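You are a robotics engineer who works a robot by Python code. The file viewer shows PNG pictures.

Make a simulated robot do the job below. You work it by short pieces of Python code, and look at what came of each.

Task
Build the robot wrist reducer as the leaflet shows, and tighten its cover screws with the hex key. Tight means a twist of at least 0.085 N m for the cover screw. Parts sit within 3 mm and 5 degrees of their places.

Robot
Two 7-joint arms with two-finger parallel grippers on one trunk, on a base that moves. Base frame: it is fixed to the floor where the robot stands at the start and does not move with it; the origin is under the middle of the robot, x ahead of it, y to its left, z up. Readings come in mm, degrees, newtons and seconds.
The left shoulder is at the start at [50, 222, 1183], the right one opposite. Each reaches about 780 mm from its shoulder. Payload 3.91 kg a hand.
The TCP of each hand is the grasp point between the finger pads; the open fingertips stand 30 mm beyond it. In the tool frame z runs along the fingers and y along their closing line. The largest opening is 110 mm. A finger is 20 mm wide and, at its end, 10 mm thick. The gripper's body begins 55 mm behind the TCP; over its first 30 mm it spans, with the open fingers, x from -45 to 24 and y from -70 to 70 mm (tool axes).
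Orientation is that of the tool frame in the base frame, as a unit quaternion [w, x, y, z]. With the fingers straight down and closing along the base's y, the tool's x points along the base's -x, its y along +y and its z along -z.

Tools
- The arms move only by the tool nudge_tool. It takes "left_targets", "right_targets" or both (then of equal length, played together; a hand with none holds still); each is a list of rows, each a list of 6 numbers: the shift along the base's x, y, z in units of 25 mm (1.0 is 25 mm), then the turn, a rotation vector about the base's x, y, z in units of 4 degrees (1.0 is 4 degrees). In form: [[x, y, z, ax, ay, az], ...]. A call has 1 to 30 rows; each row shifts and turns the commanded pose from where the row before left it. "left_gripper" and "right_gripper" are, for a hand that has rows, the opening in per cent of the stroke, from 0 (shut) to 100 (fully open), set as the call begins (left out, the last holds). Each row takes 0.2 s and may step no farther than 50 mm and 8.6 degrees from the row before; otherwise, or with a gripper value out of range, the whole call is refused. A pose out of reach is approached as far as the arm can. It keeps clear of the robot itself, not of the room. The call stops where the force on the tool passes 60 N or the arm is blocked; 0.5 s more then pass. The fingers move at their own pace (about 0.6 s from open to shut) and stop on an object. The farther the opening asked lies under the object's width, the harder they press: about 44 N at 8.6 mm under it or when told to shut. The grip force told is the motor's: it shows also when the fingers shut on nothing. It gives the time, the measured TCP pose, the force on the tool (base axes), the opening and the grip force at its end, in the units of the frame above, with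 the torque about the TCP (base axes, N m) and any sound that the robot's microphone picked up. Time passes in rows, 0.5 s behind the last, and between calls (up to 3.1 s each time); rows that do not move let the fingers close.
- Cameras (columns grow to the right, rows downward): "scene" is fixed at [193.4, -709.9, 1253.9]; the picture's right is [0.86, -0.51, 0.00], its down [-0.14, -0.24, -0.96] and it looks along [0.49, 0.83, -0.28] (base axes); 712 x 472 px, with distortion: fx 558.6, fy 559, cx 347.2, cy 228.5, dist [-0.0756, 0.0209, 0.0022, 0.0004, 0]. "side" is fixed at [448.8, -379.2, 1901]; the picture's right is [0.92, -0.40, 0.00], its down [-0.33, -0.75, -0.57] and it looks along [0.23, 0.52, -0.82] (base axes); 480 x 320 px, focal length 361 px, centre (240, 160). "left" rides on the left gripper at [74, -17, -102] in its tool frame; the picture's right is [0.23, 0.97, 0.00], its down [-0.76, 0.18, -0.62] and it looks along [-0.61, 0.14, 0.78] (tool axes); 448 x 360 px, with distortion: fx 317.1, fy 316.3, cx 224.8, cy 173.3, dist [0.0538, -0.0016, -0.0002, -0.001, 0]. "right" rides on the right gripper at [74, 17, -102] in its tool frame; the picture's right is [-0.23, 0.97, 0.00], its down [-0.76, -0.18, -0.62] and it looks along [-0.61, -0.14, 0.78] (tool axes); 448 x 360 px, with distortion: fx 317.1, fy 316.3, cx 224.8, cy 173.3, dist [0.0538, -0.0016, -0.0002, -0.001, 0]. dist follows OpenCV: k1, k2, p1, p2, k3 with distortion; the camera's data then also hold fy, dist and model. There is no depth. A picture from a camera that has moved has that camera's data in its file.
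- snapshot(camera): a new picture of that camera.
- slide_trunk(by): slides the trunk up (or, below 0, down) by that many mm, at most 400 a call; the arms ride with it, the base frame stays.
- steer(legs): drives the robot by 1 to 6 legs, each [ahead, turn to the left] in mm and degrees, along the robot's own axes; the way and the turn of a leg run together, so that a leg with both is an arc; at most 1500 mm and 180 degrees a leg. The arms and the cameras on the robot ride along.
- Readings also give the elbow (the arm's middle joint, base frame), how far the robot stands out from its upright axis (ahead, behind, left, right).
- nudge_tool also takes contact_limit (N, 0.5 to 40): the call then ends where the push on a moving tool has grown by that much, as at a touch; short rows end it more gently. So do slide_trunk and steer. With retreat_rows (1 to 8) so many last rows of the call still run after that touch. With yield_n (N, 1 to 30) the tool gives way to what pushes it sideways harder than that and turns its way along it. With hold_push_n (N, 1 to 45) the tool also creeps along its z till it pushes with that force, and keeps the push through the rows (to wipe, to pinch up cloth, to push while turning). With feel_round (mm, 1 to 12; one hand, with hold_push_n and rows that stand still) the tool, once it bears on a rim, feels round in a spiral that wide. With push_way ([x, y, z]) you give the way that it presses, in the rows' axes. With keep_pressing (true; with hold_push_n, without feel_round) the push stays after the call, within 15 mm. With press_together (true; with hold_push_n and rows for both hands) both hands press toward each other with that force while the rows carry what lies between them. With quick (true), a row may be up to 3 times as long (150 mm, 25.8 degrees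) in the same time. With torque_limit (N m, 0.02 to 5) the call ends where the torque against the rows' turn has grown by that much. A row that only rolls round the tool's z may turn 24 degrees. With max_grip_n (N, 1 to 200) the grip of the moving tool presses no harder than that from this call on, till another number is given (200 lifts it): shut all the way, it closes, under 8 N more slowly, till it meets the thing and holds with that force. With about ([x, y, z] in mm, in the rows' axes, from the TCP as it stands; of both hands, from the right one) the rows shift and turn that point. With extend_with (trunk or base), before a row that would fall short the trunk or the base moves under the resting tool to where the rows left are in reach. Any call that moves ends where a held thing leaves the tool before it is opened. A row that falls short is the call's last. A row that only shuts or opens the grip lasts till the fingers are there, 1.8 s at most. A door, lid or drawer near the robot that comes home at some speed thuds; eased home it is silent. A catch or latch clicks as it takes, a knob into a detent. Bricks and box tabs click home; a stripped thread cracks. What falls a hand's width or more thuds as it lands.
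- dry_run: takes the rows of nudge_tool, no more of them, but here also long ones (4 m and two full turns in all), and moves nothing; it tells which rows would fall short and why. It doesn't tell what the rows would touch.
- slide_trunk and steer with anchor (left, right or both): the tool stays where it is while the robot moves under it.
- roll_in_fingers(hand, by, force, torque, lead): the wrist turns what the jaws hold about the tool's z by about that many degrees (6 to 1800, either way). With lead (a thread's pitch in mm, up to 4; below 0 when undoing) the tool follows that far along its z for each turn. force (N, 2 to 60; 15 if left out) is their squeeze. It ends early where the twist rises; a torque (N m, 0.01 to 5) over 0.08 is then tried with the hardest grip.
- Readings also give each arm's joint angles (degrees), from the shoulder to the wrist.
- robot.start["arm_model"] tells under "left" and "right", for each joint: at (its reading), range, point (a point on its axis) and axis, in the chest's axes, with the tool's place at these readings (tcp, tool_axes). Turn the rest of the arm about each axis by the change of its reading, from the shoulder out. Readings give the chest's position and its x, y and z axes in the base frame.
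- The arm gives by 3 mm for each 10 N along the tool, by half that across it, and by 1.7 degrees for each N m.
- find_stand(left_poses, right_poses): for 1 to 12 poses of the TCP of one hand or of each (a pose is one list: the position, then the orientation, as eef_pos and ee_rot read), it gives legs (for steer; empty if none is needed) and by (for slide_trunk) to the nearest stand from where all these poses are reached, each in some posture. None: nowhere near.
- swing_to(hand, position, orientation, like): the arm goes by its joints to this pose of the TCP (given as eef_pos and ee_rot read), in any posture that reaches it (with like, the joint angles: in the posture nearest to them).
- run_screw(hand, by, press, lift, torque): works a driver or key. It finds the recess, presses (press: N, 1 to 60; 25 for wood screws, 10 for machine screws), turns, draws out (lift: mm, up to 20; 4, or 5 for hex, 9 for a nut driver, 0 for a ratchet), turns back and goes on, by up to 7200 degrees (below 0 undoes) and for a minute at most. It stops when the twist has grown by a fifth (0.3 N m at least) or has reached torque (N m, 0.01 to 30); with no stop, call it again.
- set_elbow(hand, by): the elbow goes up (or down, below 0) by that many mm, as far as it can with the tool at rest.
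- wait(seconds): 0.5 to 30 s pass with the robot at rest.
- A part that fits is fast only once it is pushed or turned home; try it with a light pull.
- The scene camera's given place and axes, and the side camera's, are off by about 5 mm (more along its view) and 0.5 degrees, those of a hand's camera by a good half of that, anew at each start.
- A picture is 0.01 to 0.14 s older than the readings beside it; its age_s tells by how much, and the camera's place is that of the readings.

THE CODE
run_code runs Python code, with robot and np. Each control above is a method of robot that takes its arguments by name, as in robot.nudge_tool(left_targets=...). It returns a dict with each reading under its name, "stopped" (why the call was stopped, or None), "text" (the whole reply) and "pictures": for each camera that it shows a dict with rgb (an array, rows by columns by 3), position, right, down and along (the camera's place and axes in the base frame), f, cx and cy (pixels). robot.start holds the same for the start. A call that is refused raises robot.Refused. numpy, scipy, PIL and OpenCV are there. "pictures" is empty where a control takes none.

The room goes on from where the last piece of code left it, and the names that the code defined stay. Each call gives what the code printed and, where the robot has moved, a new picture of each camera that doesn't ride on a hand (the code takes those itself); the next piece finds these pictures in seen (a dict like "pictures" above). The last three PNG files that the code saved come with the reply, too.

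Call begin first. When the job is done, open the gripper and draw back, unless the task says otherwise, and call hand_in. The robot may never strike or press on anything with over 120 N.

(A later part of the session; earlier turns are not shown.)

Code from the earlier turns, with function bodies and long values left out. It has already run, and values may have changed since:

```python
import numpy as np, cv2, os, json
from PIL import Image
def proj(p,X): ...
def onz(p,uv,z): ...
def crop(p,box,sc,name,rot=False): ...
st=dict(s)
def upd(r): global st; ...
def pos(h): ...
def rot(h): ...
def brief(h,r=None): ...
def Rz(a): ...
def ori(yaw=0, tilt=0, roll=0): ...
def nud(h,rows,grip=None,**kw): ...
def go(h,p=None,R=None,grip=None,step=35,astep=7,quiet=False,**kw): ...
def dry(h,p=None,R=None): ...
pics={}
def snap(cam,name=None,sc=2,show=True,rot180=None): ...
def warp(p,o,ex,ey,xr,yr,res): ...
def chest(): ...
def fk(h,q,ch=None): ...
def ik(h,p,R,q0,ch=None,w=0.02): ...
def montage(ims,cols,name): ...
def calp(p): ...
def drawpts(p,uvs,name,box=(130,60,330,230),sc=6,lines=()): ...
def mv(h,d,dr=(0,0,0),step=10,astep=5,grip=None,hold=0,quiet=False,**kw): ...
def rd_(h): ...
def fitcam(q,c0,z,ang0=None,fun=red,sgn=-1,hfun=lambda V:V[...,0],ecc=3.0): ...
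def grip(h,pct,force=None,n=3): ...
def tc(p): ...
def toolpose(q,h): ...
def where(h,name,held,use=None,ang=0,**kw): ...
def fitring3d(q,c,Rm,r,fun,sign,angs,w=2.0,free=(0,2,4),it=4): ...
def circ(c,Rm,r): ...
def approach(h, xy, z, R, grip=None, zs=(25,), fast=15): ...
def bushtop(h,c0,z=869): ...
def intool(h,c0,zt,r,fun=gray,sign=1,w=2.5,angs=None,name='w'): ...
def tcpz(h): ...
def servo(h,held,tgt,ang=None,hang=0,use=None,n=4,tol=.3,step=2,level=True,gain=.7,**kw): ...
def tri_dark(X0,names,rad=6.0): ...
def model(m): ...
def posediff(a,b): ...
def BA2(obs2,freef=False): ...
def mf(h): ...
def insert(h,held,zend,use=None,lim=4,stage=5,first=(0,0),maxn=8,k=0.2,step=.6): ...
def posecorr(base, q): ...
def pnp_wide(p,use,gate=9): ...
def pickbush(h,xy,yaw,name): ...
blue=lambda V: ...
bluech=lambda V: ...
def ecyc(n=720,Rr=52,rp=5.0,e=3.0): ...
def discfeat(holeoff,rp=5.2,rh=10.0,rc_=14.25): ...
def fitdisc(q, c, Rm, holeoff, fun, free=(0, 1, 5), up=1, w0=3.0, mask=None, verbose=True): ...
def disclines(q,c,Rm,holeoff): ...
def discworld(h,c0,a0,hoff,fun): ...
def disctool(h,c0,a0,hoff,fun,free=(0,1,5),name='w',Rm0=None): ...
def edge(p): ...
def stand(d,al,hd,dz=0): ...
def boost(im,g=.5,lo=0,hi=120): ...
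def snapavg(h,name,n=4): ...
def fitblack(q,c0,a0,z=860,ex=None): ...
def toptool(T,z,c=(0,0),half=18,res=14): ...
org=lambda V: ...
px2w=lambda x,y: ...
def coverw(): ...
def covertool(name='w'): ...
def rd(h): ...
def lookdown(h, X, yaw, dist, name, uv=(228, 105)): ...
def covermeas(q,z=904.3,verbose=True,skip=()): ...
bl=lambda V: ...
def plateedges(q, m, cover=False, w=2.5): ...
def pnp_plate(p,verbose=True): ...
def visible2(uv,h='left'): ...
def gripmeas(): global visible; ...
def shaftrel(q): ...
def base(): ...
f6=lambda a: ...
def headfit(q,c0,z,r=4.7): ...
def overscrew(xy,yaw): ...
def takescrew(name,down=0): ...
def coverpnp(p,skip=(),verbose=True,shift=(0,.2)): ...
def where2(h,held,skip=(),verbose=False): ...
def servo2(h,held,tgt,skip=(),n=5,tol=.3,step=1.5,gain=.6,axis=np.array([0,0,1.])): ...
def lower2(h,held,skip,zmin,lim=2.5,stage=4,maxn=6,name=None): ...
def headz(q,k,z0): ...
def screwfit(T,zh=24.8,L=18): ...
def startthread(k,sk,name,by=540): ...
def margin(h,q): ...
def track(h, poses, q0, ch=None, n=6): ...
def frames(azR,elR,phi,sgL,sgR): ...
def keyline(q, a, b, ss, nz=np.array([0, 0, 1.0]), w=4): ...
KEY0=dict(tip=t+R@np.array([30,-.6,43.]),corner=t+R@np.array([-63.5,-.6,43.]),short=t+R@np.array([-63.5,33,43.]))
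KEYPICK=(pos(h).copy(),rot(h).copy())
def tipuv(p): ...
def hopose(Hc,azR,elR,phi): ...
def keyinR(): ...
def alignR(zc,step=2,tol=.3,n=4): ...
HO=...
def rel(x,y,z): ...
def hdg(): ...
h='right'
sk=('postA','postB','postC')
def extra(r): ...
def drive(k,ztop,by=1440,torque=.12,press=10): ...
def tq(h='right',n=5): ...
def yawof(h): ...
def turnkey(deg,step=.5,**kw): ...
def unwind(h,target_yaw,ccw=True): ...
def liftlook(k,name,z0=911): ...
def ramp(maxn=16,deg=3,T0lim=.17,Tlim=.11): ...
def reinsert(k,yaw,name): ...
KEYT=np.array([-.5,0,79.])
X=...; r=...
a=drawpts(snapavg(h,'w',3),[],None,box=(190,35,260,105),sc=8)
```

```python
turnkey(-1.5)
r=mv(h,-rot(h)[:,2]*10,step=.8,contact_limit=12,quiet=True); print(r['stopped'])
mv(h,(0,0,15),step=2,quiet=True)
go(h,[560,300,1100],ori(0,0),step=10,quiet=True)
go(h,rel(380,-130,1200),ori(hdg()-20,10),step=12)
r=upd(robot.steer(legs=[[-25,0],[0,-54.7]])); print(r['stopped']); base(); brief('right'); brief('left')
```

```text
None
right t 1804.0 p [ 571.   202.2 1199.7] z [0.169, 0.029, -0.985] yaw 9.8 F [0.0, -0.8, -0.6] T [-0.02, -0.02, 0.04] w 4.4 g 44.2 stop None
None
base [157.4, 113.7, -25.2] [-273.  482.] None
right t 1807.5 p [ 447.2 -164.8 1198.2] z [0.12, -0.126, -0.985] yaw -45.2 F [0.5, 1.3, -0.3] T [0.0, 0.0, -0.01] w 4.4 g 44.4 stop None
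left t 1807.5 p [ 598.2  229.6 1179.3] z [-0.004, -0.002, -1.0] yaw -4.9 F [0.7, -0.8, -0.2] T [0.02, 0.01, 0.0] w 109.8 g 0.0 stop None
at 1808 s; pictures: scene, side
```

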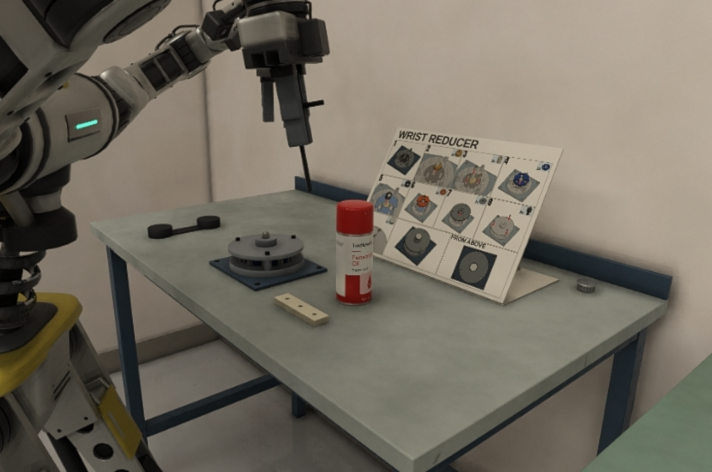

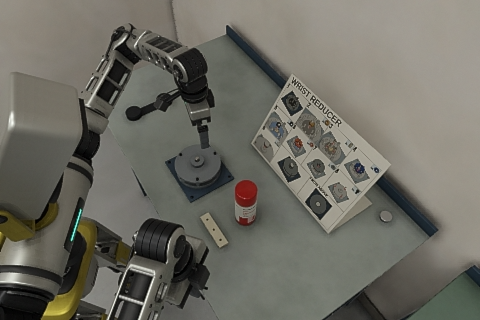

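```python
print(dry('right',HO['pR'],HO['RR']))
go('right',HO['pR'],HO['RR'],step=10,astep=4)
print(dry('left',[660,150,1200],ori(80,10)))
go('left',[660,150,1200],ori(80,10),step=15,astep=7,grip=30,quiet=True)
go('left',[660,70,1195],ori(170,25),step=15,astep=7,quiet=True)
tgt=HO['pL']-HO['RL'][:,2]*90
print(dry('left',tgt,HO['RL']))
go('left',tgt,HO['RL'],step=10,astep=4); print(st['left_joint angles'])
go('left',HO['pL']-HO['RL'][:,2]*25,HO['RL'],step=3,contact_limit=3); upd(robot.wait(seconds=.5))
pl=snapavg('left','ho4l',4); ql=calp(pl); ax=np.array([[-.5,0,z] for z in (-14,30,79.)])@rot('right').T+pos('right')
print((ax-pos('left'))@rot('left'))
drawpts(ql,proj(ql,ax),'ho4l.png',box=(130,10,330,230),sc=4,lines=[proj(ql,ax)])
```

```text
every row is in reach
right t 1810.0 p [ 523.8 -106.5 1203.5] z [0.49, -0.125, -0.862] yaw -36.8 F [-0.1, -0.4, -0.6] T [-0.01, 0.0, 0.0] w 4.4 g 43.9 stop None
every row is in reach
every row is in reach
left t 1820.2 p [ 614.5  -20.6 1184.9] z [-0.589, -0.781, -0.21] yaw -133.4 F [0.3, -0.4, -0.1] T [-0.05, 0.03, 0.04] w 32.8 g 0.0 stop None
[110.0, 43.5, -112.7, 83.9, 5.1, 64.4, 60.2]
left t 1825.0 p [ 579.1  -70.8 1172.1] z [-0.587, -0.78, -0.219] yaw -133.6 F [-0.7, -1.1, 1.1] T [-0.04, 0.0, -0.02] w 32.8 g 0.1 stop None
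[[-65.55   1.75  55.14]
 [-21.55   1.62  55.07]
 [ 27.45   1.47  54.99]]
at 1825 s; pictures: scene, side, ho4l.png
```

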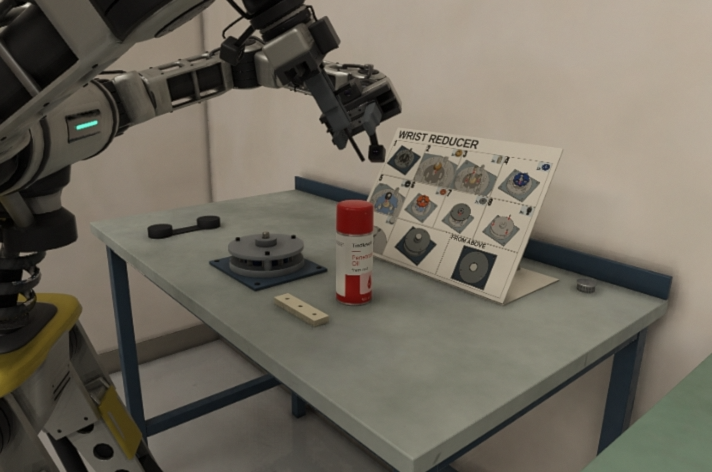

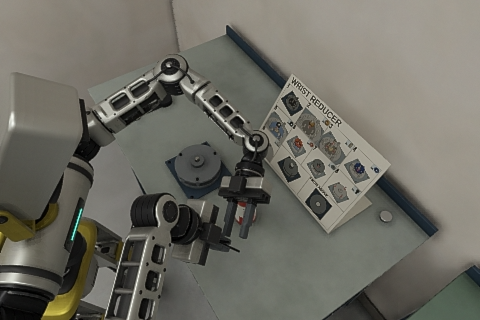

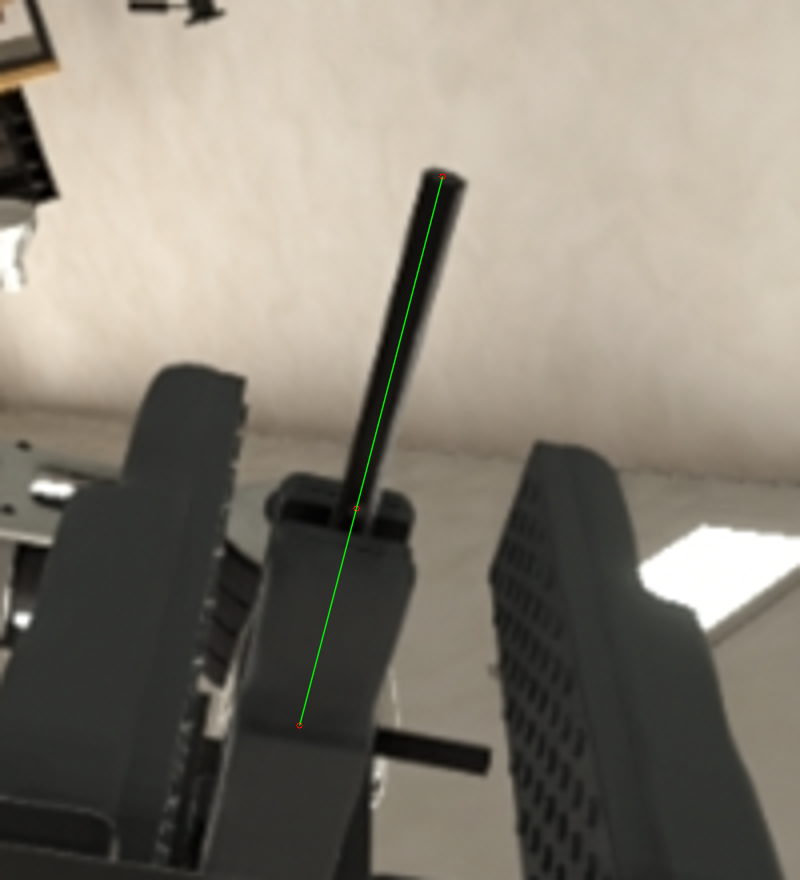

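```python
def keyinL():
    ax=np.array([[-.5,0,z] for z in (-14,50,79.)])@rot('right').T+pos('right'); return (ax-pos('left'))@rot('left')
ok=False
for i in range(12):
    K=keyinL(); e=K[1]-np.array([0,0,26.5]); print(K[1].round(2))
    if abs(e[1])<.7 and abs(e[2])<.8 and abs(e[0])<3: ok=True; break
    e[0]*=abs(e[0])>2
    dd=e if i==0 else np.clip(e*.45,-.6,.6)
    r=mv('left',rot('left')@dd,step=1.5 if i==0 else .3,hold=2,quiet=True,contact_limit=3)
    if r['stopped']: print(r['stopped']); break
if ok:
    grip('left',9,n=3); grip('left',0,7,n=10); grip('left',0,25,n=3); print(keyinL(),mf('left'))
    pr=snapavg('right','ho5',3); drawpts(pr,[],'ho5.png',box=(130,30,320,240),sc=4)
```

```text
[-1.55  1.56 55.03]
[-1.17  0.2  26.12]
left t 1832.0 p [ 563.   -93.9 1166.8] z [-0.587, -0.78, -0.219] yaw -133.6 F [0.4, -0.1, 0.6] T [-0.03, 0.0, -0.03] w 9.3 g 0.0 stop None
left t 1834.4 p [ 562.8  -93.8 1167.1] z [-0.583, -0.783, -0.217] yaw -133.2 F [1.9, -1.4, -0.5] T [0.01, 0.0, 0.04] w 5.1 g 9.9 stop None
left t 1835.1 p [ 563.1  -93.9 1167.2] z [-0.584, -0.782, -0.217] yaw -133.3 F [1.0, 0.4, -0.1] T [-0.05, -0.02, 0.0] w 4.7 g 25.2 stop None
[[-65.15  -0.31  26.38]
 [ -1.15  -0.55  26.16]
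 [ 27.85  -0.66  26.06]] [ 1.49 -1.23 -0.16]
at 1835 s; pictures: scene, side, ho5.png
```

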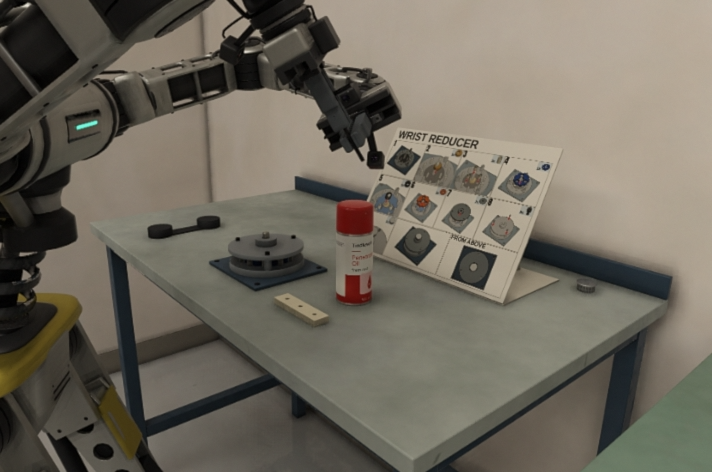

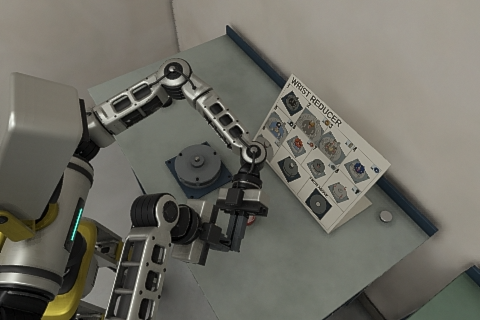

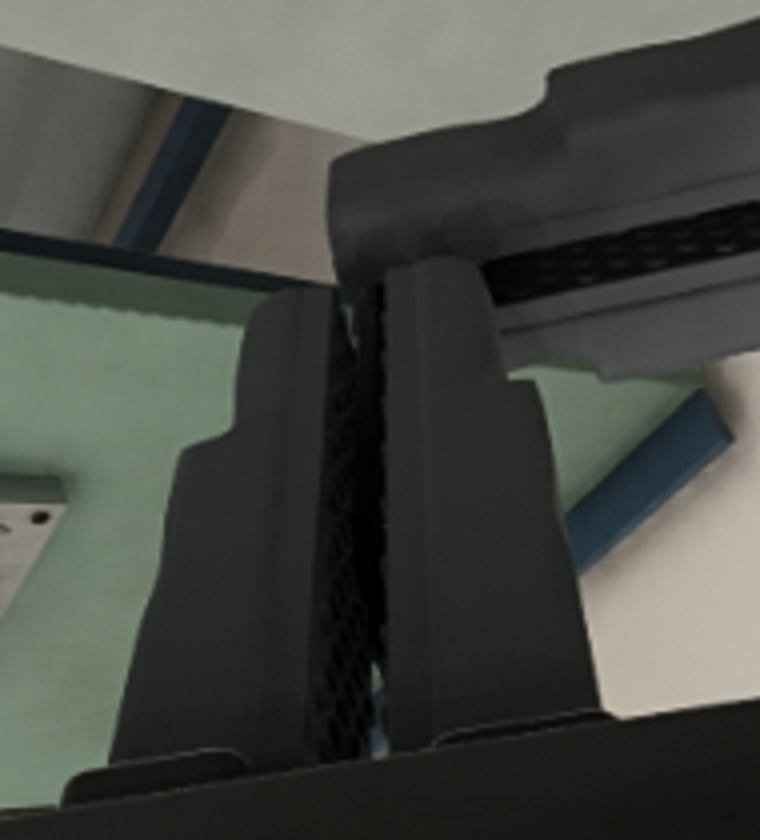

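```python
grip('right',25,n=4); brief('left')
mv('right',-rot('right')[:,2]*60,step=3,contact_limit=3,quiet=True); mv('right',-rot('right')[:,2]*60,step=8)
pl=snapavg('left','ho6',2); print(tipuv(pl))
a=drawpts(pl,[],None,box=(150,40,310,240),sc=3)
go('right',rel(330,-290,1200),ori(hdg(),5),step=15,astep=5,grip=100)
print(dry('left',[640,40,1170.],ori(180,15)))
go('left',[640,40,1170.],ori(180,15),step=10,astep=4,quiet=True)
go('left',[770,175,1120],ori(114.7,0),step=12,astep=4)
go('left',[KEYPICK[0][0]-1,KEYPICK[0][1]+1,1000],ori(114.7,0),step=8,quiet=True)
go('left',[KEYPICK[0][0]-1,KEYPICK[0][1]+1,900],ori(114.7,0),step=4,contact_limit=3); print(st['left_joint angles'])
b=drawpts(snapavg('left','w',2),[],None,box=(150,40,310,240),sc=3); montage([boost(a,.6,0,200),boost(b,.6,0,170)],2,'ho6.png')
```

```text
right t 1836.3 p [ 522.1 -107.5 1205.2] z [0.49, -0.121, -0.863] yaw -36.6 F [-0.9, 0.0, 0.8] T [-0.02, -0.03, -0.02] w 27.5 g 0.0 stop None
left t 1836.3 p [ 562.6  -93.8 1167. ] z [-0.583, -0.783, -0.217] yaw -133.2 F [0.5, -0.1, 0.1] T [0.01, 0.01, -0.03] w 4.7 g 24.6 stop None
right t 1842.9 p [ 466.1  -94.9 1310.7] z [0.49, -0.121, -0.863] yaw -36.6 F [0.7, 0.1, -0.6] T [0.02, 0.01, 0.01] w 27.5 g 0.0 stop None
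(np.float64(234.94), np.float64(87.44))
right t 1847.0 p [ 329.6 -287.7 1197.4] z [0.073, -0.039, -0.997] yaw -25.4 F [0.8, 0.3, 0.7] T [0.02, 0.02, 0.0] w 109.6 g 0.0 stop None
every row is in reach
left t 1854.8 p [ 770.4  173.8 1120.1] z [0.0, -0.007, -1.0] yaw 114.7 F [0.9, -1.0, -0.6] T [0.02, -0.03, 0.01] w 4.7 g 23.9 stop None
left t 1864.0 p [794.4 152.9 898.4] z [0.002, 0.003, -1.0] yaw 114.7 F [0.0, -0.4, -0.4] T [-0.01, 0.0, 0.02] w 4.7 g 24.5 stop None
[94.6, 36.0, -121.5, 61.0, -72.0, 67.1, -19.7]
at 1864 s; pictures: scene, side, ho6.png
```

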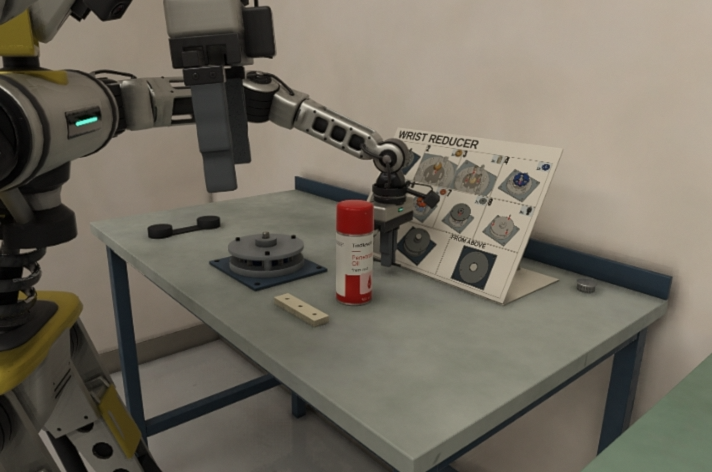

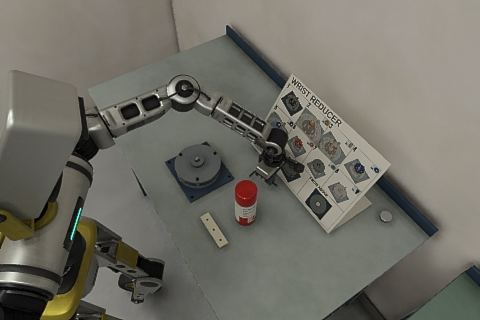

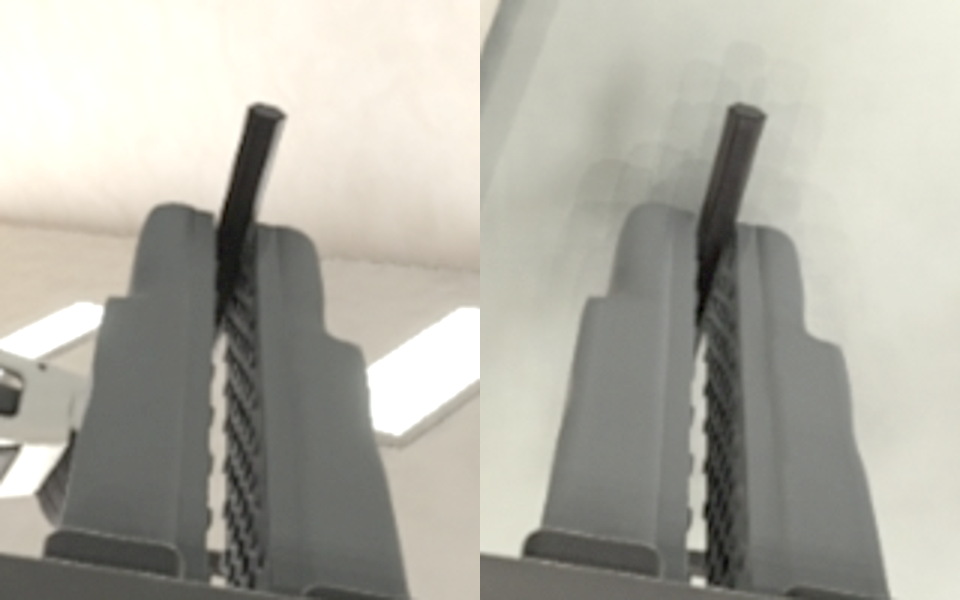

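```python
h='left'
go(h,[795.6,151.8,885],None,step=1,contact_limit=2.5,quiet=True)
r=mv(h,(0,0,881.2-pos(h)[2]),step=.3,contact_limit=2.5,hold=2); print(mf(h))
grip(h,9,n=4); grip(h,22,n=3)
mv(h,(0,0,15),step=1.5,contact_limit=3,quiet=True); mv(h,(-5,5,45),step=4,quiet=True); upd(robot.wait(seconds=.5))
p=snapavg(h,'key8',3); q=calp(p)
drawpts(q,proj(q,np.array([KEY0['tip'],KEY0['corner'],KEY0['short']])),'key8.png',box=(0,0,448,260),sc=2)
go(h,[770,175,1120],None,step=10,quiet=True); go(h,[640,240,1180],ori(20,0),step=15,grip=100)
```

```text
left t 1869.9 p [794.2 152.3 880.8] z [0.002, 0.003, -1.0] yaw 114.7 F [0.2, -0.4, 0.1] T [-0.05, -0.01, 0.01] w 4.7 g 24.7 stop None
[-0.4  -0.7  -0.15]
left t 1871.5 p [794.3 152.2 880.9] z [-0.002, -0.003, -1.0] yaw 114.9 F [0.7, 0.6, 0.5] T [0.0, -0.02, -0.04] w 9.2 g 0.0 stop None
left t 1872.5 p [794.3 152.2 880.9] z [-0.0, -0.004, -1.0] yaw 114.9 F [-0.7, 0.2, 0.5] T [0.0, -0.02, 0.03] w 24.1 g 0.0 stop None
left t 1885.7 p [ 639.7  238.2 1180.5] z [0.005, -0.005, -1.0] yaw 19.3 F [0.0, 0.2, 0.5] T [0.02, 0.03, 0.0] w 109.9 g 0.1 stop None
at 1886 s; pictures: scene, side, key8.png
```

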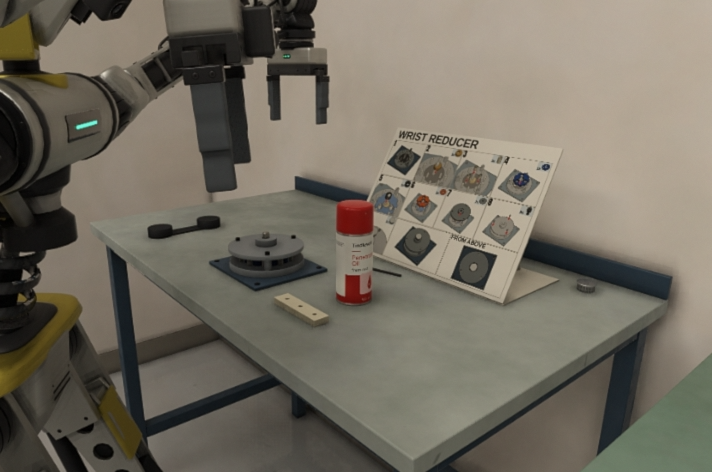

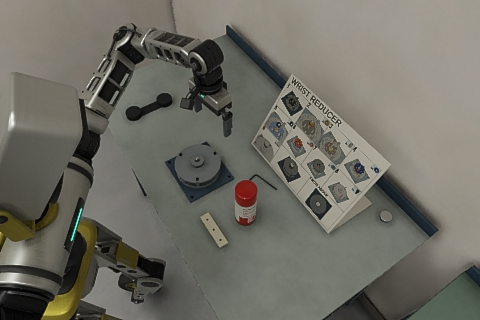

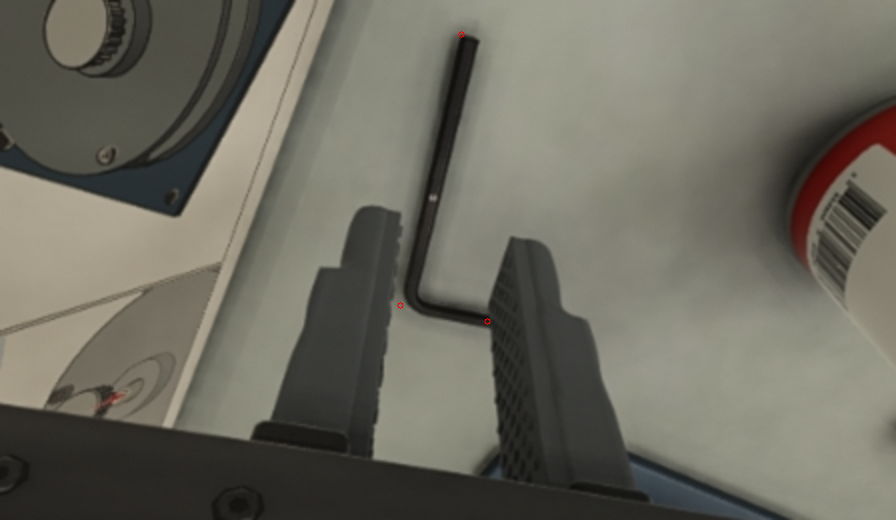

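```python
h='right'
R_=ori(-80,20); print(dry(h,rel(300,-330,1230),R_))
go(h,rel(300,-330,1230),R_,step=15,astep=6); upd(robot.wait(seconds=.5))
p=snap(h,'fl0',sc=2)
R_=ori(-15,35); print(dry(h,[480,-260,1200],R_))
go(h,[480,-260,1200],R_,step=15,astep=6); upd(robot.wait(seconds=.5))
p=snap(h,'fl1',sc=2)
```

```text
every row is in reach
right t 1888.1 p [ 288.9 -313.3 1230.5] z [0.06, -0.345, -0.937] yaw -80.0 F [0.5, 0.3, -0.9] T [0.0, 0.03, -0.01] w 109.6 g 0.2 stop None
every row is in reach
right t 1891.8 p [ 477.1 -259.6 1197.9] z [0.549, -0.143, -0.823] yaw -14.8 F [-0.1, -0.2, -0.1] T [-0.03, 0.02, 0.01] w 109.6 g 0.0 stop None
at 1892 s; pictures: scene, side, fl0.png, fl1.png
```

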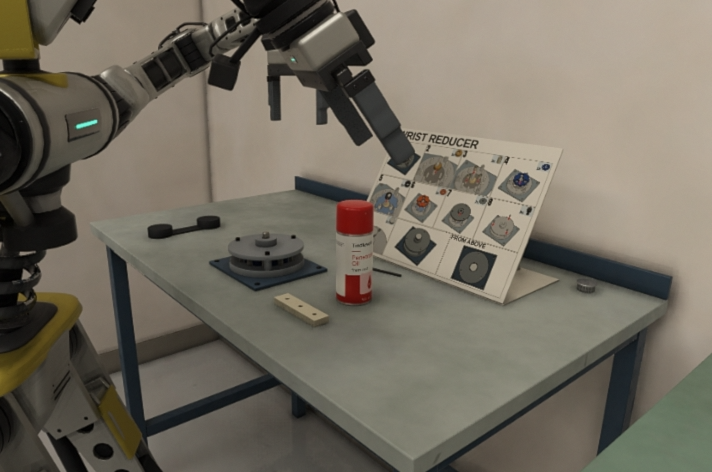

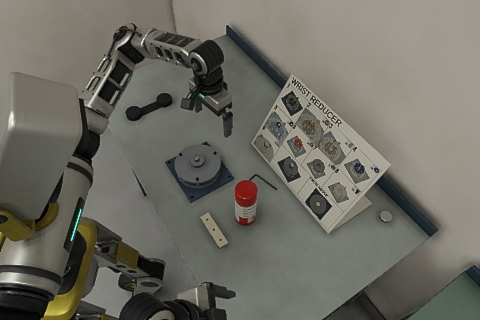

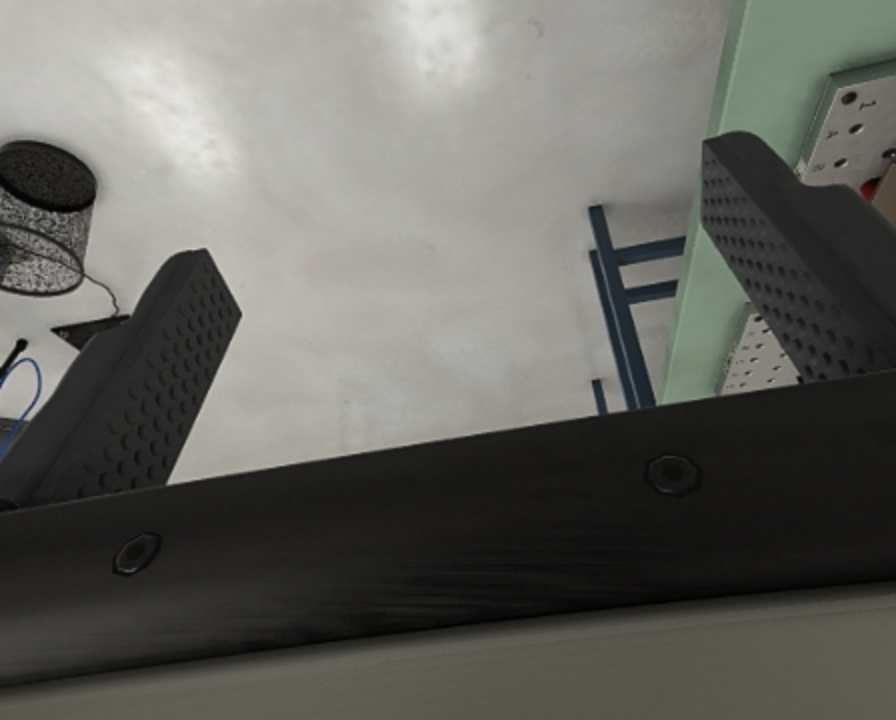

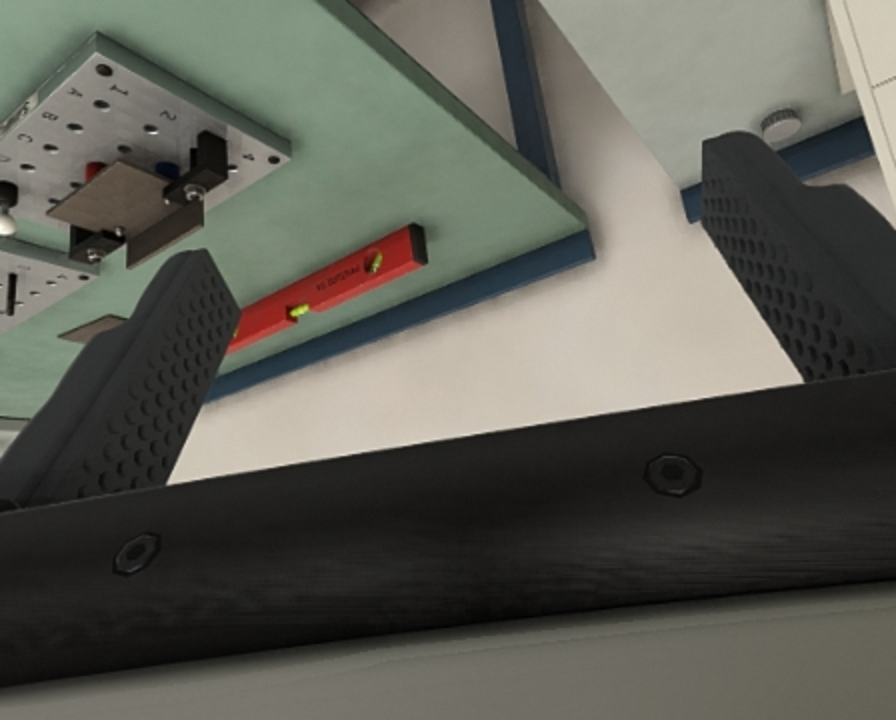

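```python
q=calp(pics['fl0'])
for uv in ((745,0),(668,400)):
    X=onz(q,np.array(uv)/2,850); print(X,np.round(edge(X)))
for uv in ((596,207),(597,380)):
    X=onz(q,np.array(uv)/2,0); print('leg',X,np.round(edge(X)))
print('bin',onz(q,np.array([45,177])/2,0))
q=calp(pics['fl1']); X=onz(q,np.array([782,128])/2,866); print('knob',X,np.round(edge(X)))
KN=np.array([1078,-96,860.])
for d_,al,hd_,dz in ((240,150,70,-40),(240,150,70,-80),(240,100,75,-60),(240,200,75,-60),(245,100,80,-60)):
    ch=stand(d_,al,hd_,dz)
    for yaw,tl in ((54,28),(45,28),(45,35)):
        R_=ori(yaw,tl); p_=KN+[0,0,5]-R_[:,2]*21
        best=None
        for j7 in (-120,0):
            q_,e=ik('right',p_,R_,[80,80,-70,40,-80,70,j7],ch)
            if best is None or e<best[1]-.01: best=(q_,e)
        pts=fk('right',best[0],ch)[2]
        print((d_,al,hd_,dz),(yaw,tl),best[0].round(),round(best[1],1),'elbow',np.round(edge(pts[3])),round(pts[3][2]),'wrist',np.round(edge(pts[5])),round(pts[5][2]))
```

```text
[ 531.2  -497.26  850.  ] [  -3. -181.]
[  653.86 -1186.25   850.  ] [   6. -881.]
leg [  770.1 -1625.7     0. ] [   49. -1333.]
leg [  955.06 -2743.88     0.  ] [   50. -2467.]
bin [ -684.72 -1358.11     0.  ]
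knob [1073.   -103.53  866.  ] [595. 119.]
(240, 150, 70, -40) (54, 28) [ 64.  83. -83.  42. -62.  51. 146.] 0.0 elbow [259. -12.] 1121 wrist [531.  56.] 1051
(240, 150, 70, -40) (45, 28) [ 65.  85. -84.  48. -70.  47. 163.] 0.1 elbow [257. -21.] 1126 wrist [521.  68.] 1051
(240, 150, 70, -40) (45, 35) [ 63.  89. -87.  56. -65.  36. 162.] 0.1 elbow [248. -41.] 1133 wrist [503.  55.] 1038
(240, 150, 70, -80) (54, 28) [ 70.  85. -80.  45. -70.  56. 150.] 0.0 elbow [256. -23.] 1092 wrist [531.  56.] 1051
(240, 150, 70, -80) (45, 28) [ 70.  87. -80.  51. -77.  54. 166.] 0.1 elbow [253. -31.] 1095 wrist [521.  68.] 1051
(240, 150, 70, -80) (45, 35) [ 67.  92. -83.  59. -73.  42. 167.] 0.1 elbow [243. -52.] 1102 wrist [503.  55.] 1038
(240, 100, 75, -60) (54, 28) [ 66.  87. -83.  47. -67.  51. 154.] 0.1 elbow [266. -40.] 1113 wrist [531.  56.] 1051
(240, 100, 75, -60) (45, 28) [ 67.  89. -83.  52. -75.  49. 170.] 0.1 elbow [264. -46.] 1116 wrist [521.  68.] 1051
(240, 100, 75, -60) (45, 35) [ 64.  93. -86.  60. -72.  37. 171.] 0.1 elbow [256. -66.] 1124 wrist [503.  55.] 1038
(240, 200, 75, -60) (54, 28) [ 63.  95. -91.  42. -47.  52. 136.] 0.0 elbow [253.  28.] 1125 wrist [531.  56.] 1051
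(240, 200, 75, -60) (45, 28) [ 62.  97. -89.  49. -55.  47. 152.] 0.0 elbow [248.  18.] 1132 wrist [521.  68.] 1051
(240, 200, 75, -60) (45, 35) [ 56. 101. -91.  56. -44.  35. 146.] 0.1 elbow [240.   4.] 1144 wrist [503.  55.] 1038
(245, 100, 80, -60) (54, 28) [ 63.  94. -88.  46. -57.  49. 149.] 0.0 elbow [263. -24.] 1124 wrist [531.  56.] 1051
(245, 100, 80, -60) (45, 28) [ 63.  95. -87.  52. -66.  46. 165.] 0.1 elbow [261. -30.] 1128 wrist [521.  68.] 1051
(245, 100, 80, -60) (45, 35) [ 57.  99. -87.  59. -59.  33. 164.] 0.1 elbow [254. -47.] 1141 wrist [503.  55.] 1038
at 1892 s; pictures: none, as the robot has not moved
```

```python
for d_,al,hd_,dz in ((242,150,70,-40),(242,120,70,-60),(242,150,75,-60)):
    ch=stand(d_,al,hd_,dz)
    for yaw,tl in ((50,25),(45,25),(50,30)):
        R_=ori(yaw+180,-tl); p_=KN+[0,0,5]-R_[:,2]*21
        q_,e=ik('right',p_,R_,[80,80,-70,40,-80,70,0],ch); pts=fk('right',q_,ch)[2]
        print((d_,al,hd_,dz),(yaw,tl),q_.round(),round(e,1),'elbow',np.round(edge(pts[3])),round(pts[3][2]),'wrist',np.round(edge(pts[5])),round(pts[5][2]))
go('right',rel(330,-260,1190),ori(hdg()-30,0),step=15,astep=6,quiet=True)
go('left',rel(340,260,1180),ori(hdg()+20,0),step=15,astep=6,quiet=True)
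print(st['stands out'],st['right_joint angles'],st['left_joint angles'],st['right_elbow'],st['left_elbow'])
tg=stand(245,140,72)[0]; b=np.array(st['robot x, y, heading']); dv=tg[:2]-b[:2]; print(tg,dv,np.degrees(np.arctan2(dv[1],dv[0])),np.linalg.norm(dv))
```

```text
(242, 150, 70, -40) (50, 25) [ 62.  80. -76.  39. -71.  55. -27.] 0.0 elbow [260.  -2.] 1115 wrist [534.  68.] 1056
(242, 150, 70, -40) (45, 25) [ 63.  81. -78.  43. -74.  53. -18.] 0.0 elbow [259.  -7.] 1118 wrist [529.  74.] 1056
(242, 150, 70, -40) (50, 30) [ 60.  84. -80.  46. -64.  46. -27.] 0.0 elbow [254. -22.] 1123 wrist [521.  57.] 1048
(242, 120, 70, -60) (50, 25) [ 67.  79. -75.  41. -78.  58. -21.] 0.0 elbow [263. -23.] 1098 wrist [534.  68.] 1056
(242, 120, 70, -60) (45, 25) [ 68.  80. -77.  44. -81.  56. -13.] 0.0 elbow [262. -27.] 1100 wrist [529.  74.] 1056
(242, 120, 70, -60) (50, 30) [ 65.  83. -78.  48. -73.  50. -20.] 0.0 elbow [257. -44.] 1104 wrist [521.  57.] 1048
(242, 150, 75, -60) (50, 25) [ 65.  90. -84.  44. -64.  54. -27.] 0.0 elbow [260.  -1.] 1117 wrist [534.  68.] 1056
(242, 150, 75, -60) (45, 25) [ 66.  91. -85.  47. -68.  53. -19.] 0.0 elbow [259.  -5.] 1119 wrist [529.  74.] 1056
(242, 150, 75, -60) (50, 30) [ 68.  94. -91.  50. -59.  46. -28.] 0.0 elbow [253. -18.] 1123 wrist [521.  57.] 1048
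[386.0, 293.0, 543.0, 540.0] [146.6, 59.9, -115.5, 115.8, -55.4, 101.0, -96.9] [135.2, 62.3, -104.2, 115.3, -59.9, 104.3, -105.6] [90.1, -377.2, 1316.1] [507.8, 474.2, 1288.6]
[ 240.49 -219.7  1184.  ] [  83.09 -333.4 ] -76.00504923556433 343.59800513281505
at 1896 s; pictures: scene, side
```

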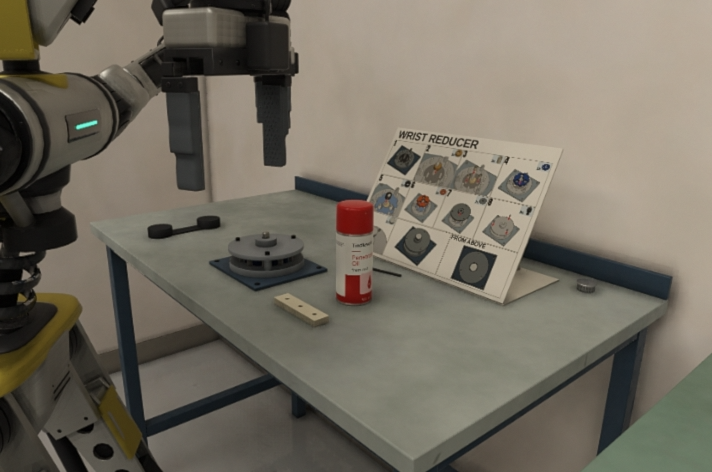

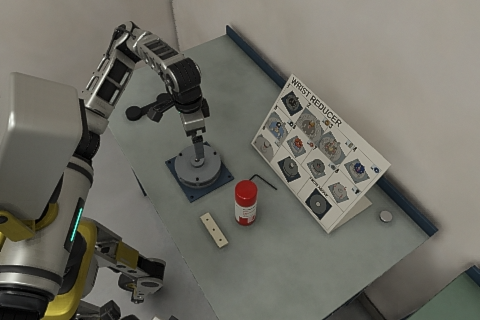

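```python
h='right'
R_=ori(hdg()+100,-5); p_=rel(150,-400,1130); print(dry(h,p_,R_))
R_=ori(hdg()-170,-15); p_=rel(330,-270,1190); print(dry(h,p_,R_))
go(h,p_,R_,step=15,astep=7); upd(robot.wait(seconds=.5)); p=snap(h,'fl2',sc=2); print(st['right_joint angles'])
q=calp(p); b=np.array(st['robot x, y, heading'])
im=warp(q,np.r_[b[:2],100],Rz(b[2])@np.array([0,-1.,0]),Rz(b[2])@np.array([-1.,0,0]),(-500,500),(-500,500),.8)
im=im.copy()
for v in range(-400,401,100):
    cv2.line(im,(int(400+v*.8),0),(int(400+v*.8),800),(255,0,0),1); cv2.line(im,(0,int(400+v*.8)),(800,int(400+v*.8)),(255,0,0),1)
Image.fromarray(im).save('fl2t.png')
```

```text
right hand would fall short: row 10, 11, 12, 13, 14, 15, 16, 17, 18, 19 (row 10: joint 1, 6 at its end (1 is at the shoulder); short by 8.0 mm and 3.0 degrees; another posture of the arm reaches the last pose; with extend_with the robot looks for a place from which the rows are in reach)
every row is in reach
right t 1900.4 p [ 341.1 -273.2 1189.9] z [0.248, -0.074, -0.966] yaw 164.3 F [0.0, 0.3, -1.0] T [-0.01, -0.02, -0.02] w 109.6 g 0.1 stop None
[151.3, 69.3, -114.5, 124.8, -64.9, 95.4, 44.1]
at 1901 s; pictures: scene, side, fl2.png, fl2t.png
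```

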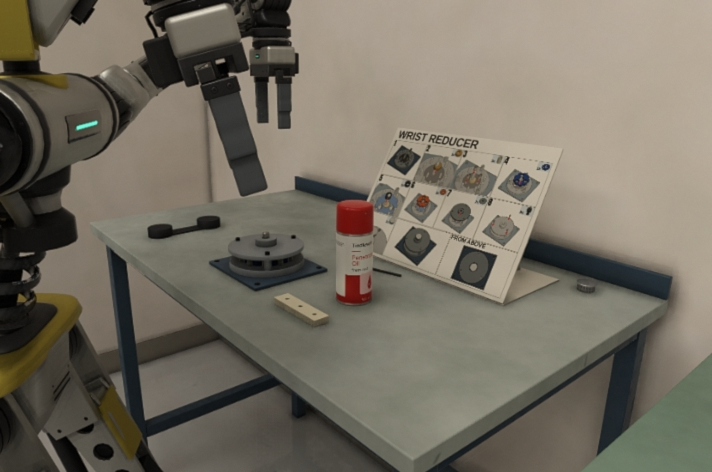

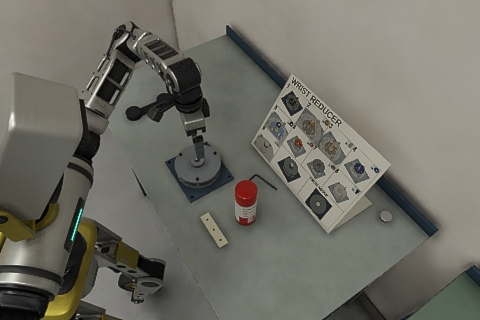

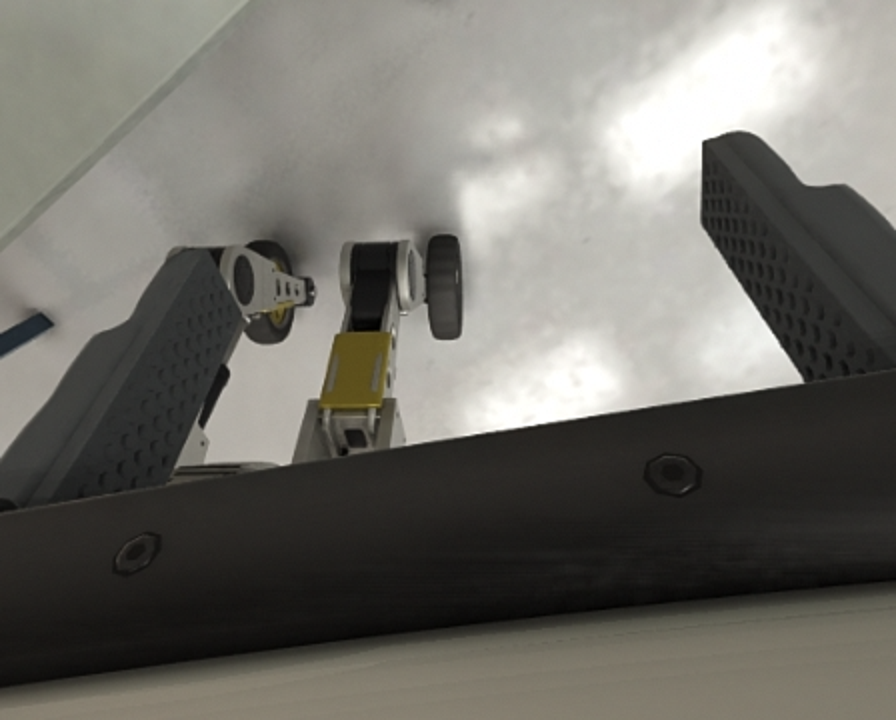

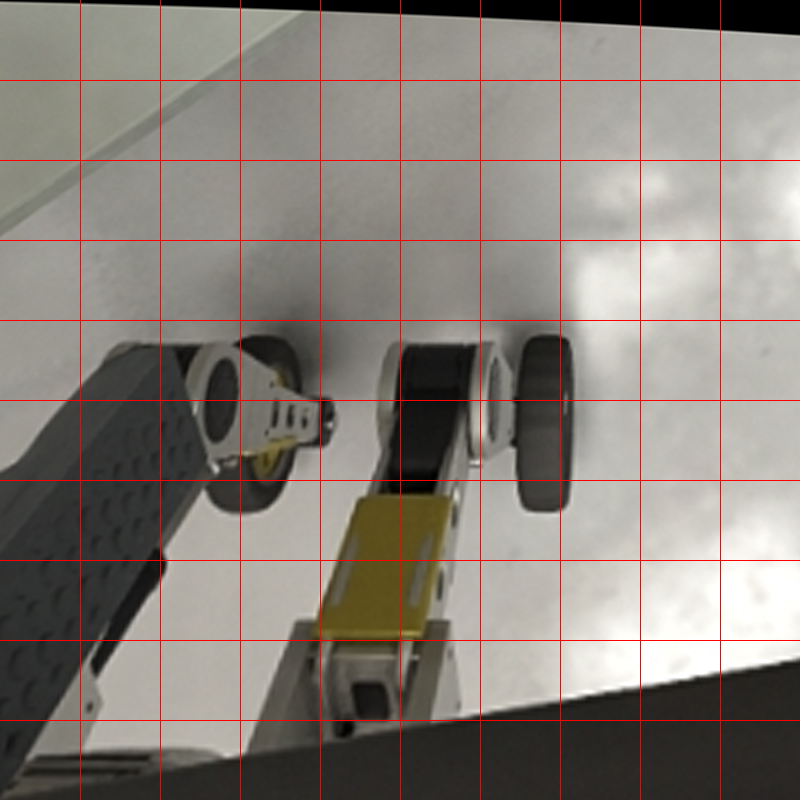

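```python
def driveto(tg,hd_end,back=False):
    b=np.array(st['robot x, y, heading']); dv=np.array(tg[:2])-b[:2]; a=np.degrees(np.arctan2(dv[1],dv[0]))+(180 if back else 0)
    w=lambda x:(x+180)%360-180
    r=upd(robot.steer(legs=[[0,float(w(a-b[2]))]])); print(r['stopped']); base()
    if r['stopped']: return
    b=np.array(st['robot x, y, heading']); dv=np.array(tg[:2])-b[:2]; L=dv@[np.cos(np.radians(b[2])),np.sin(np.radians(b[2]))]
    r=upd(robot.steer(legs=[[float(L),0]])); print(r['stopped']); base()
    if r['stopped']: return
    r=upd(robot.steer(legs=[[0,float(w(hd_end-hdg()))]])); print(r['stopped']); base()
driveto(stand(252,140,72)[0],72,back=True)
brief('right'); brief('left')
```

```text
None
base [156.7, 111.0, 100.6] [-274.  480.] None
None
base [218.1, -224.6, 100.8] [-268.  139.] None
None
base [217.3, -227.9, 71.4] [-269.  136.] None
right t 1911.1 p [ 580.7    3.9 1189.7] z [0.044, 0.255, -0.966] yaw -98.6 F [0.0, 0.9, 0.3] T [0.03, 0.01, 0.02] w 109.6 g 0.1 stop None
left t 1911.1 p [  80.   179.7 1180.7] z [0.006, 0.0, -1.0] yaw 91.8 F [1.0, -0.1, 0.0] T [-0.02, 0.01, 0.01] w 109.9 g 0.1 stop None
at 1911 s; pictures: scene, side
```

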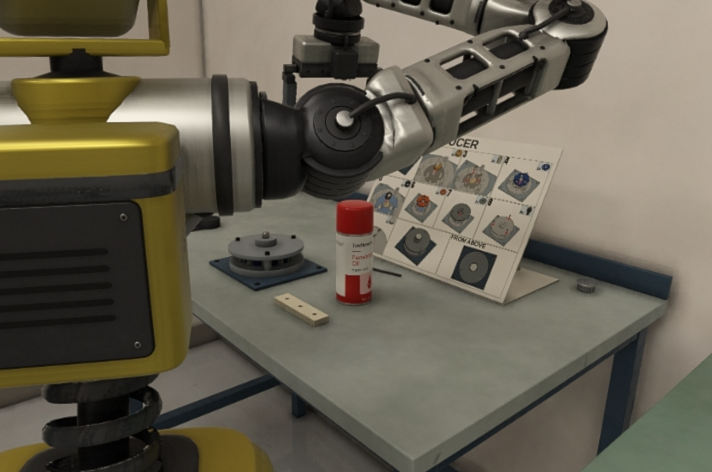

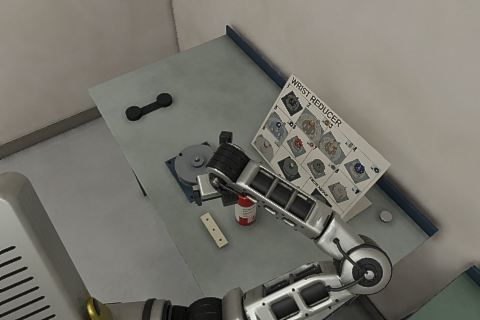

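```python
r=upd(robot.steer(legs=[[0,-35],[29,0],[0,35]])); print(r['stopped']); base()
h='right'
Rk=ori(230,-25)
way=[(np.array([760,-200,1170.]),ori(240,-20)),(np.array([980,-190,1060.]),Rk)]
print(track(h,way+[(KN+[0,0,5]-Rk[:,2]*21,Rk)],st['right_joint angles'],n=4))
print(dry(h,*way[0]))
```

```text
stopped in leg 2: the robot was blocked (the scanner: something stands in the base's way); the commanded pose is now the measured one
base [224.3, -216.7, 36.0] [-260.  146.] stopped in leg 2: the robot was blocked (the scanner: something stands in the base's way); the commanded pose is now the measured one
(array([  77.9 ,   20.16, -110.77,    7.79,  -54.04,   41.24,  -32.41]), np.float64(5.792706807685066), np.float64(61.982132292514216))
every row is in reach
at 1915 s; pictures: scene, side
```

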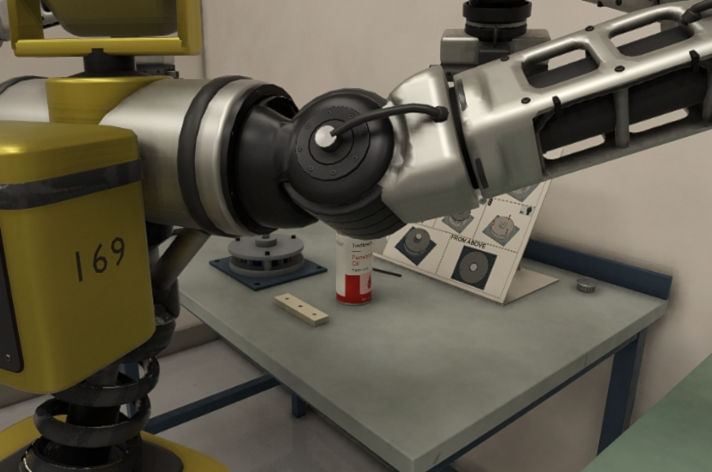

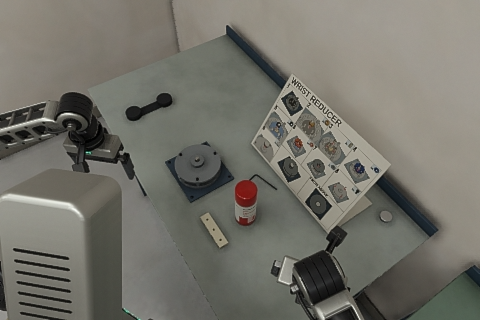

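```python
r=upd(robot.steer(legs=[[0,40]])); print(r['stopped']); base()
for dz in (-40,-80):
  ch=chest(); ch=(ch[0]+[0,0,dz],ch[1])
  for yaw,tl in ((45,28),(45,32),(40,30)):
    R_=ori(yaw+180,-tl); p_=KN+[0,0,5]-R_[:,2]*21
    q_,e=ik('right',p_,R_,[80,80,-70,40,-80,70,0],ch); pts=fk('right',q_,ch)[2]
    print(dz,(yaw,tl),q_.round(),round(e,1),'elbow',np.round(edge(pts[3])),round(pts[3][2]),'wrist',np.round(edge(pts[5])),round(pts[5][2]))
brief('right')
```

```text
None
base [221.6, -222.5, 77.0] [-264.  140.] None
-40 (45, 28) [ 60.  89. -86.  40. -58.  47. -26.] 0.0 elbow [249.  10.] 1128 wrist [521.  68.] 1051
-40 (45, 32) [ 63.  92. -92.  46. -54.  40. -27.] 0.0 elbow [244.  -4.] 1135 wrist [511.  61.] 1044
-40 (40, 30) [ 63.  91. -90.  46. -62.  42. -16.] 0.0 elbow [245.  -2.] 1134 wrist [511.  72.] 1048
-80 (45, 28) [ 69.  92. -84.  43. -68.  53. -21.] 0.0 elbow [245.  -3.] 1098 wrist [521.  68.] 1051
-80 (45, 32) [ 71.  95. -89.  49. -65.  47. -21.] 0.0 elbow [239. -18.] 1103 wrist [511.  61.] 1044
-80 (40, 30) [ 70.  94. -86.  49. -72.  49. -12.] 0.0 elbow [241. -14.] 1102 wrist [511.  72.] 1048
right t 1917.8 p [ 564.    39.3 1187.8] z [0.017, 0.256, -0.966] yaw -93.3 F [0.1, -0.9, -0.7] T [0.01, -0.01, -0.01] w 109.6 g 0.1 stop None
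at 1918 s; pictures: scene, side
```

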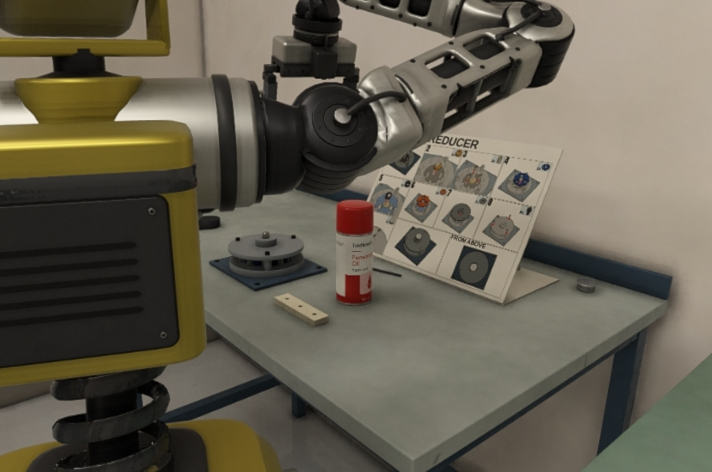

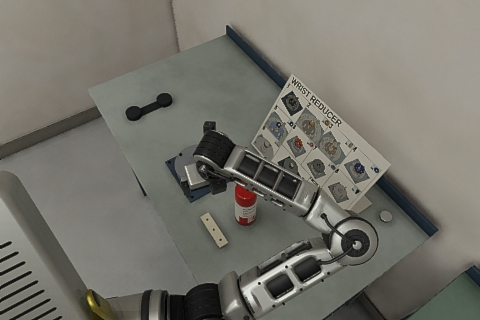

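```python
Rk=ori(225,-28)
go(h,[740,-200,1200],ori(240,-20),step=15,astep=5)
r=upd(robot.slide_trunk(by=-40)); print(r['stopped'])
p1=np.array([965,-205,1060.]); print(dry(h,p1,Rk))
go(h,p1,Rk,step=10,astep=3,grip=70)
p2=KN+[0,0,5]-Rk[:,2]*140; print(p2,np.round(edge(p2)),dry(h,p2,Rk))
go(h,p2,Rk,step=5,contact_limit=3); upd(robot.wait(seconds=.5)); print(st['right_joint angles'],st['right_elbow'])
p=snapavg(h,'kn0',4); crop(p,(0,0,448,260),2.5,'kn0.png')
```

```text
right t 1923.3 p [ 740.4 -199.7 1202.2] z [0.17, 0.299, -0.939] yaw -119.7 F [0.3, -0.5, 0.2] T [0.02, 0.02, 0.0] w 109.6 g 0.0 stop None
None
every row is in reach
right t 1929.8 p [ 965.2 -204.7 1060.1] z [0.334, 0.33, -0.883] yaw -135.0 F [-0.1, -0.1, 0.6] T [0.0, -0.01, -0.02] w 76.8 g 0.0 stop None
[1031.52 -142.48  988.61] [548.  88.] every row is in reach
right t 1935.1 p [1031.8 -143.4  987.8] z [0.328, 0.331, -0.885] yaw -135.0 F [0.1, 0.2, 0.8] T [0.0, 0.02, -0.05] w 76.8 g 0.1 stop None
[88.8, 106.6, -87.4, 64.5, -84.8, 64.2, -11.4] [722.3, -350.8, 1147.2]
at 1936 s; pictures: scene, side, kn0.png
```

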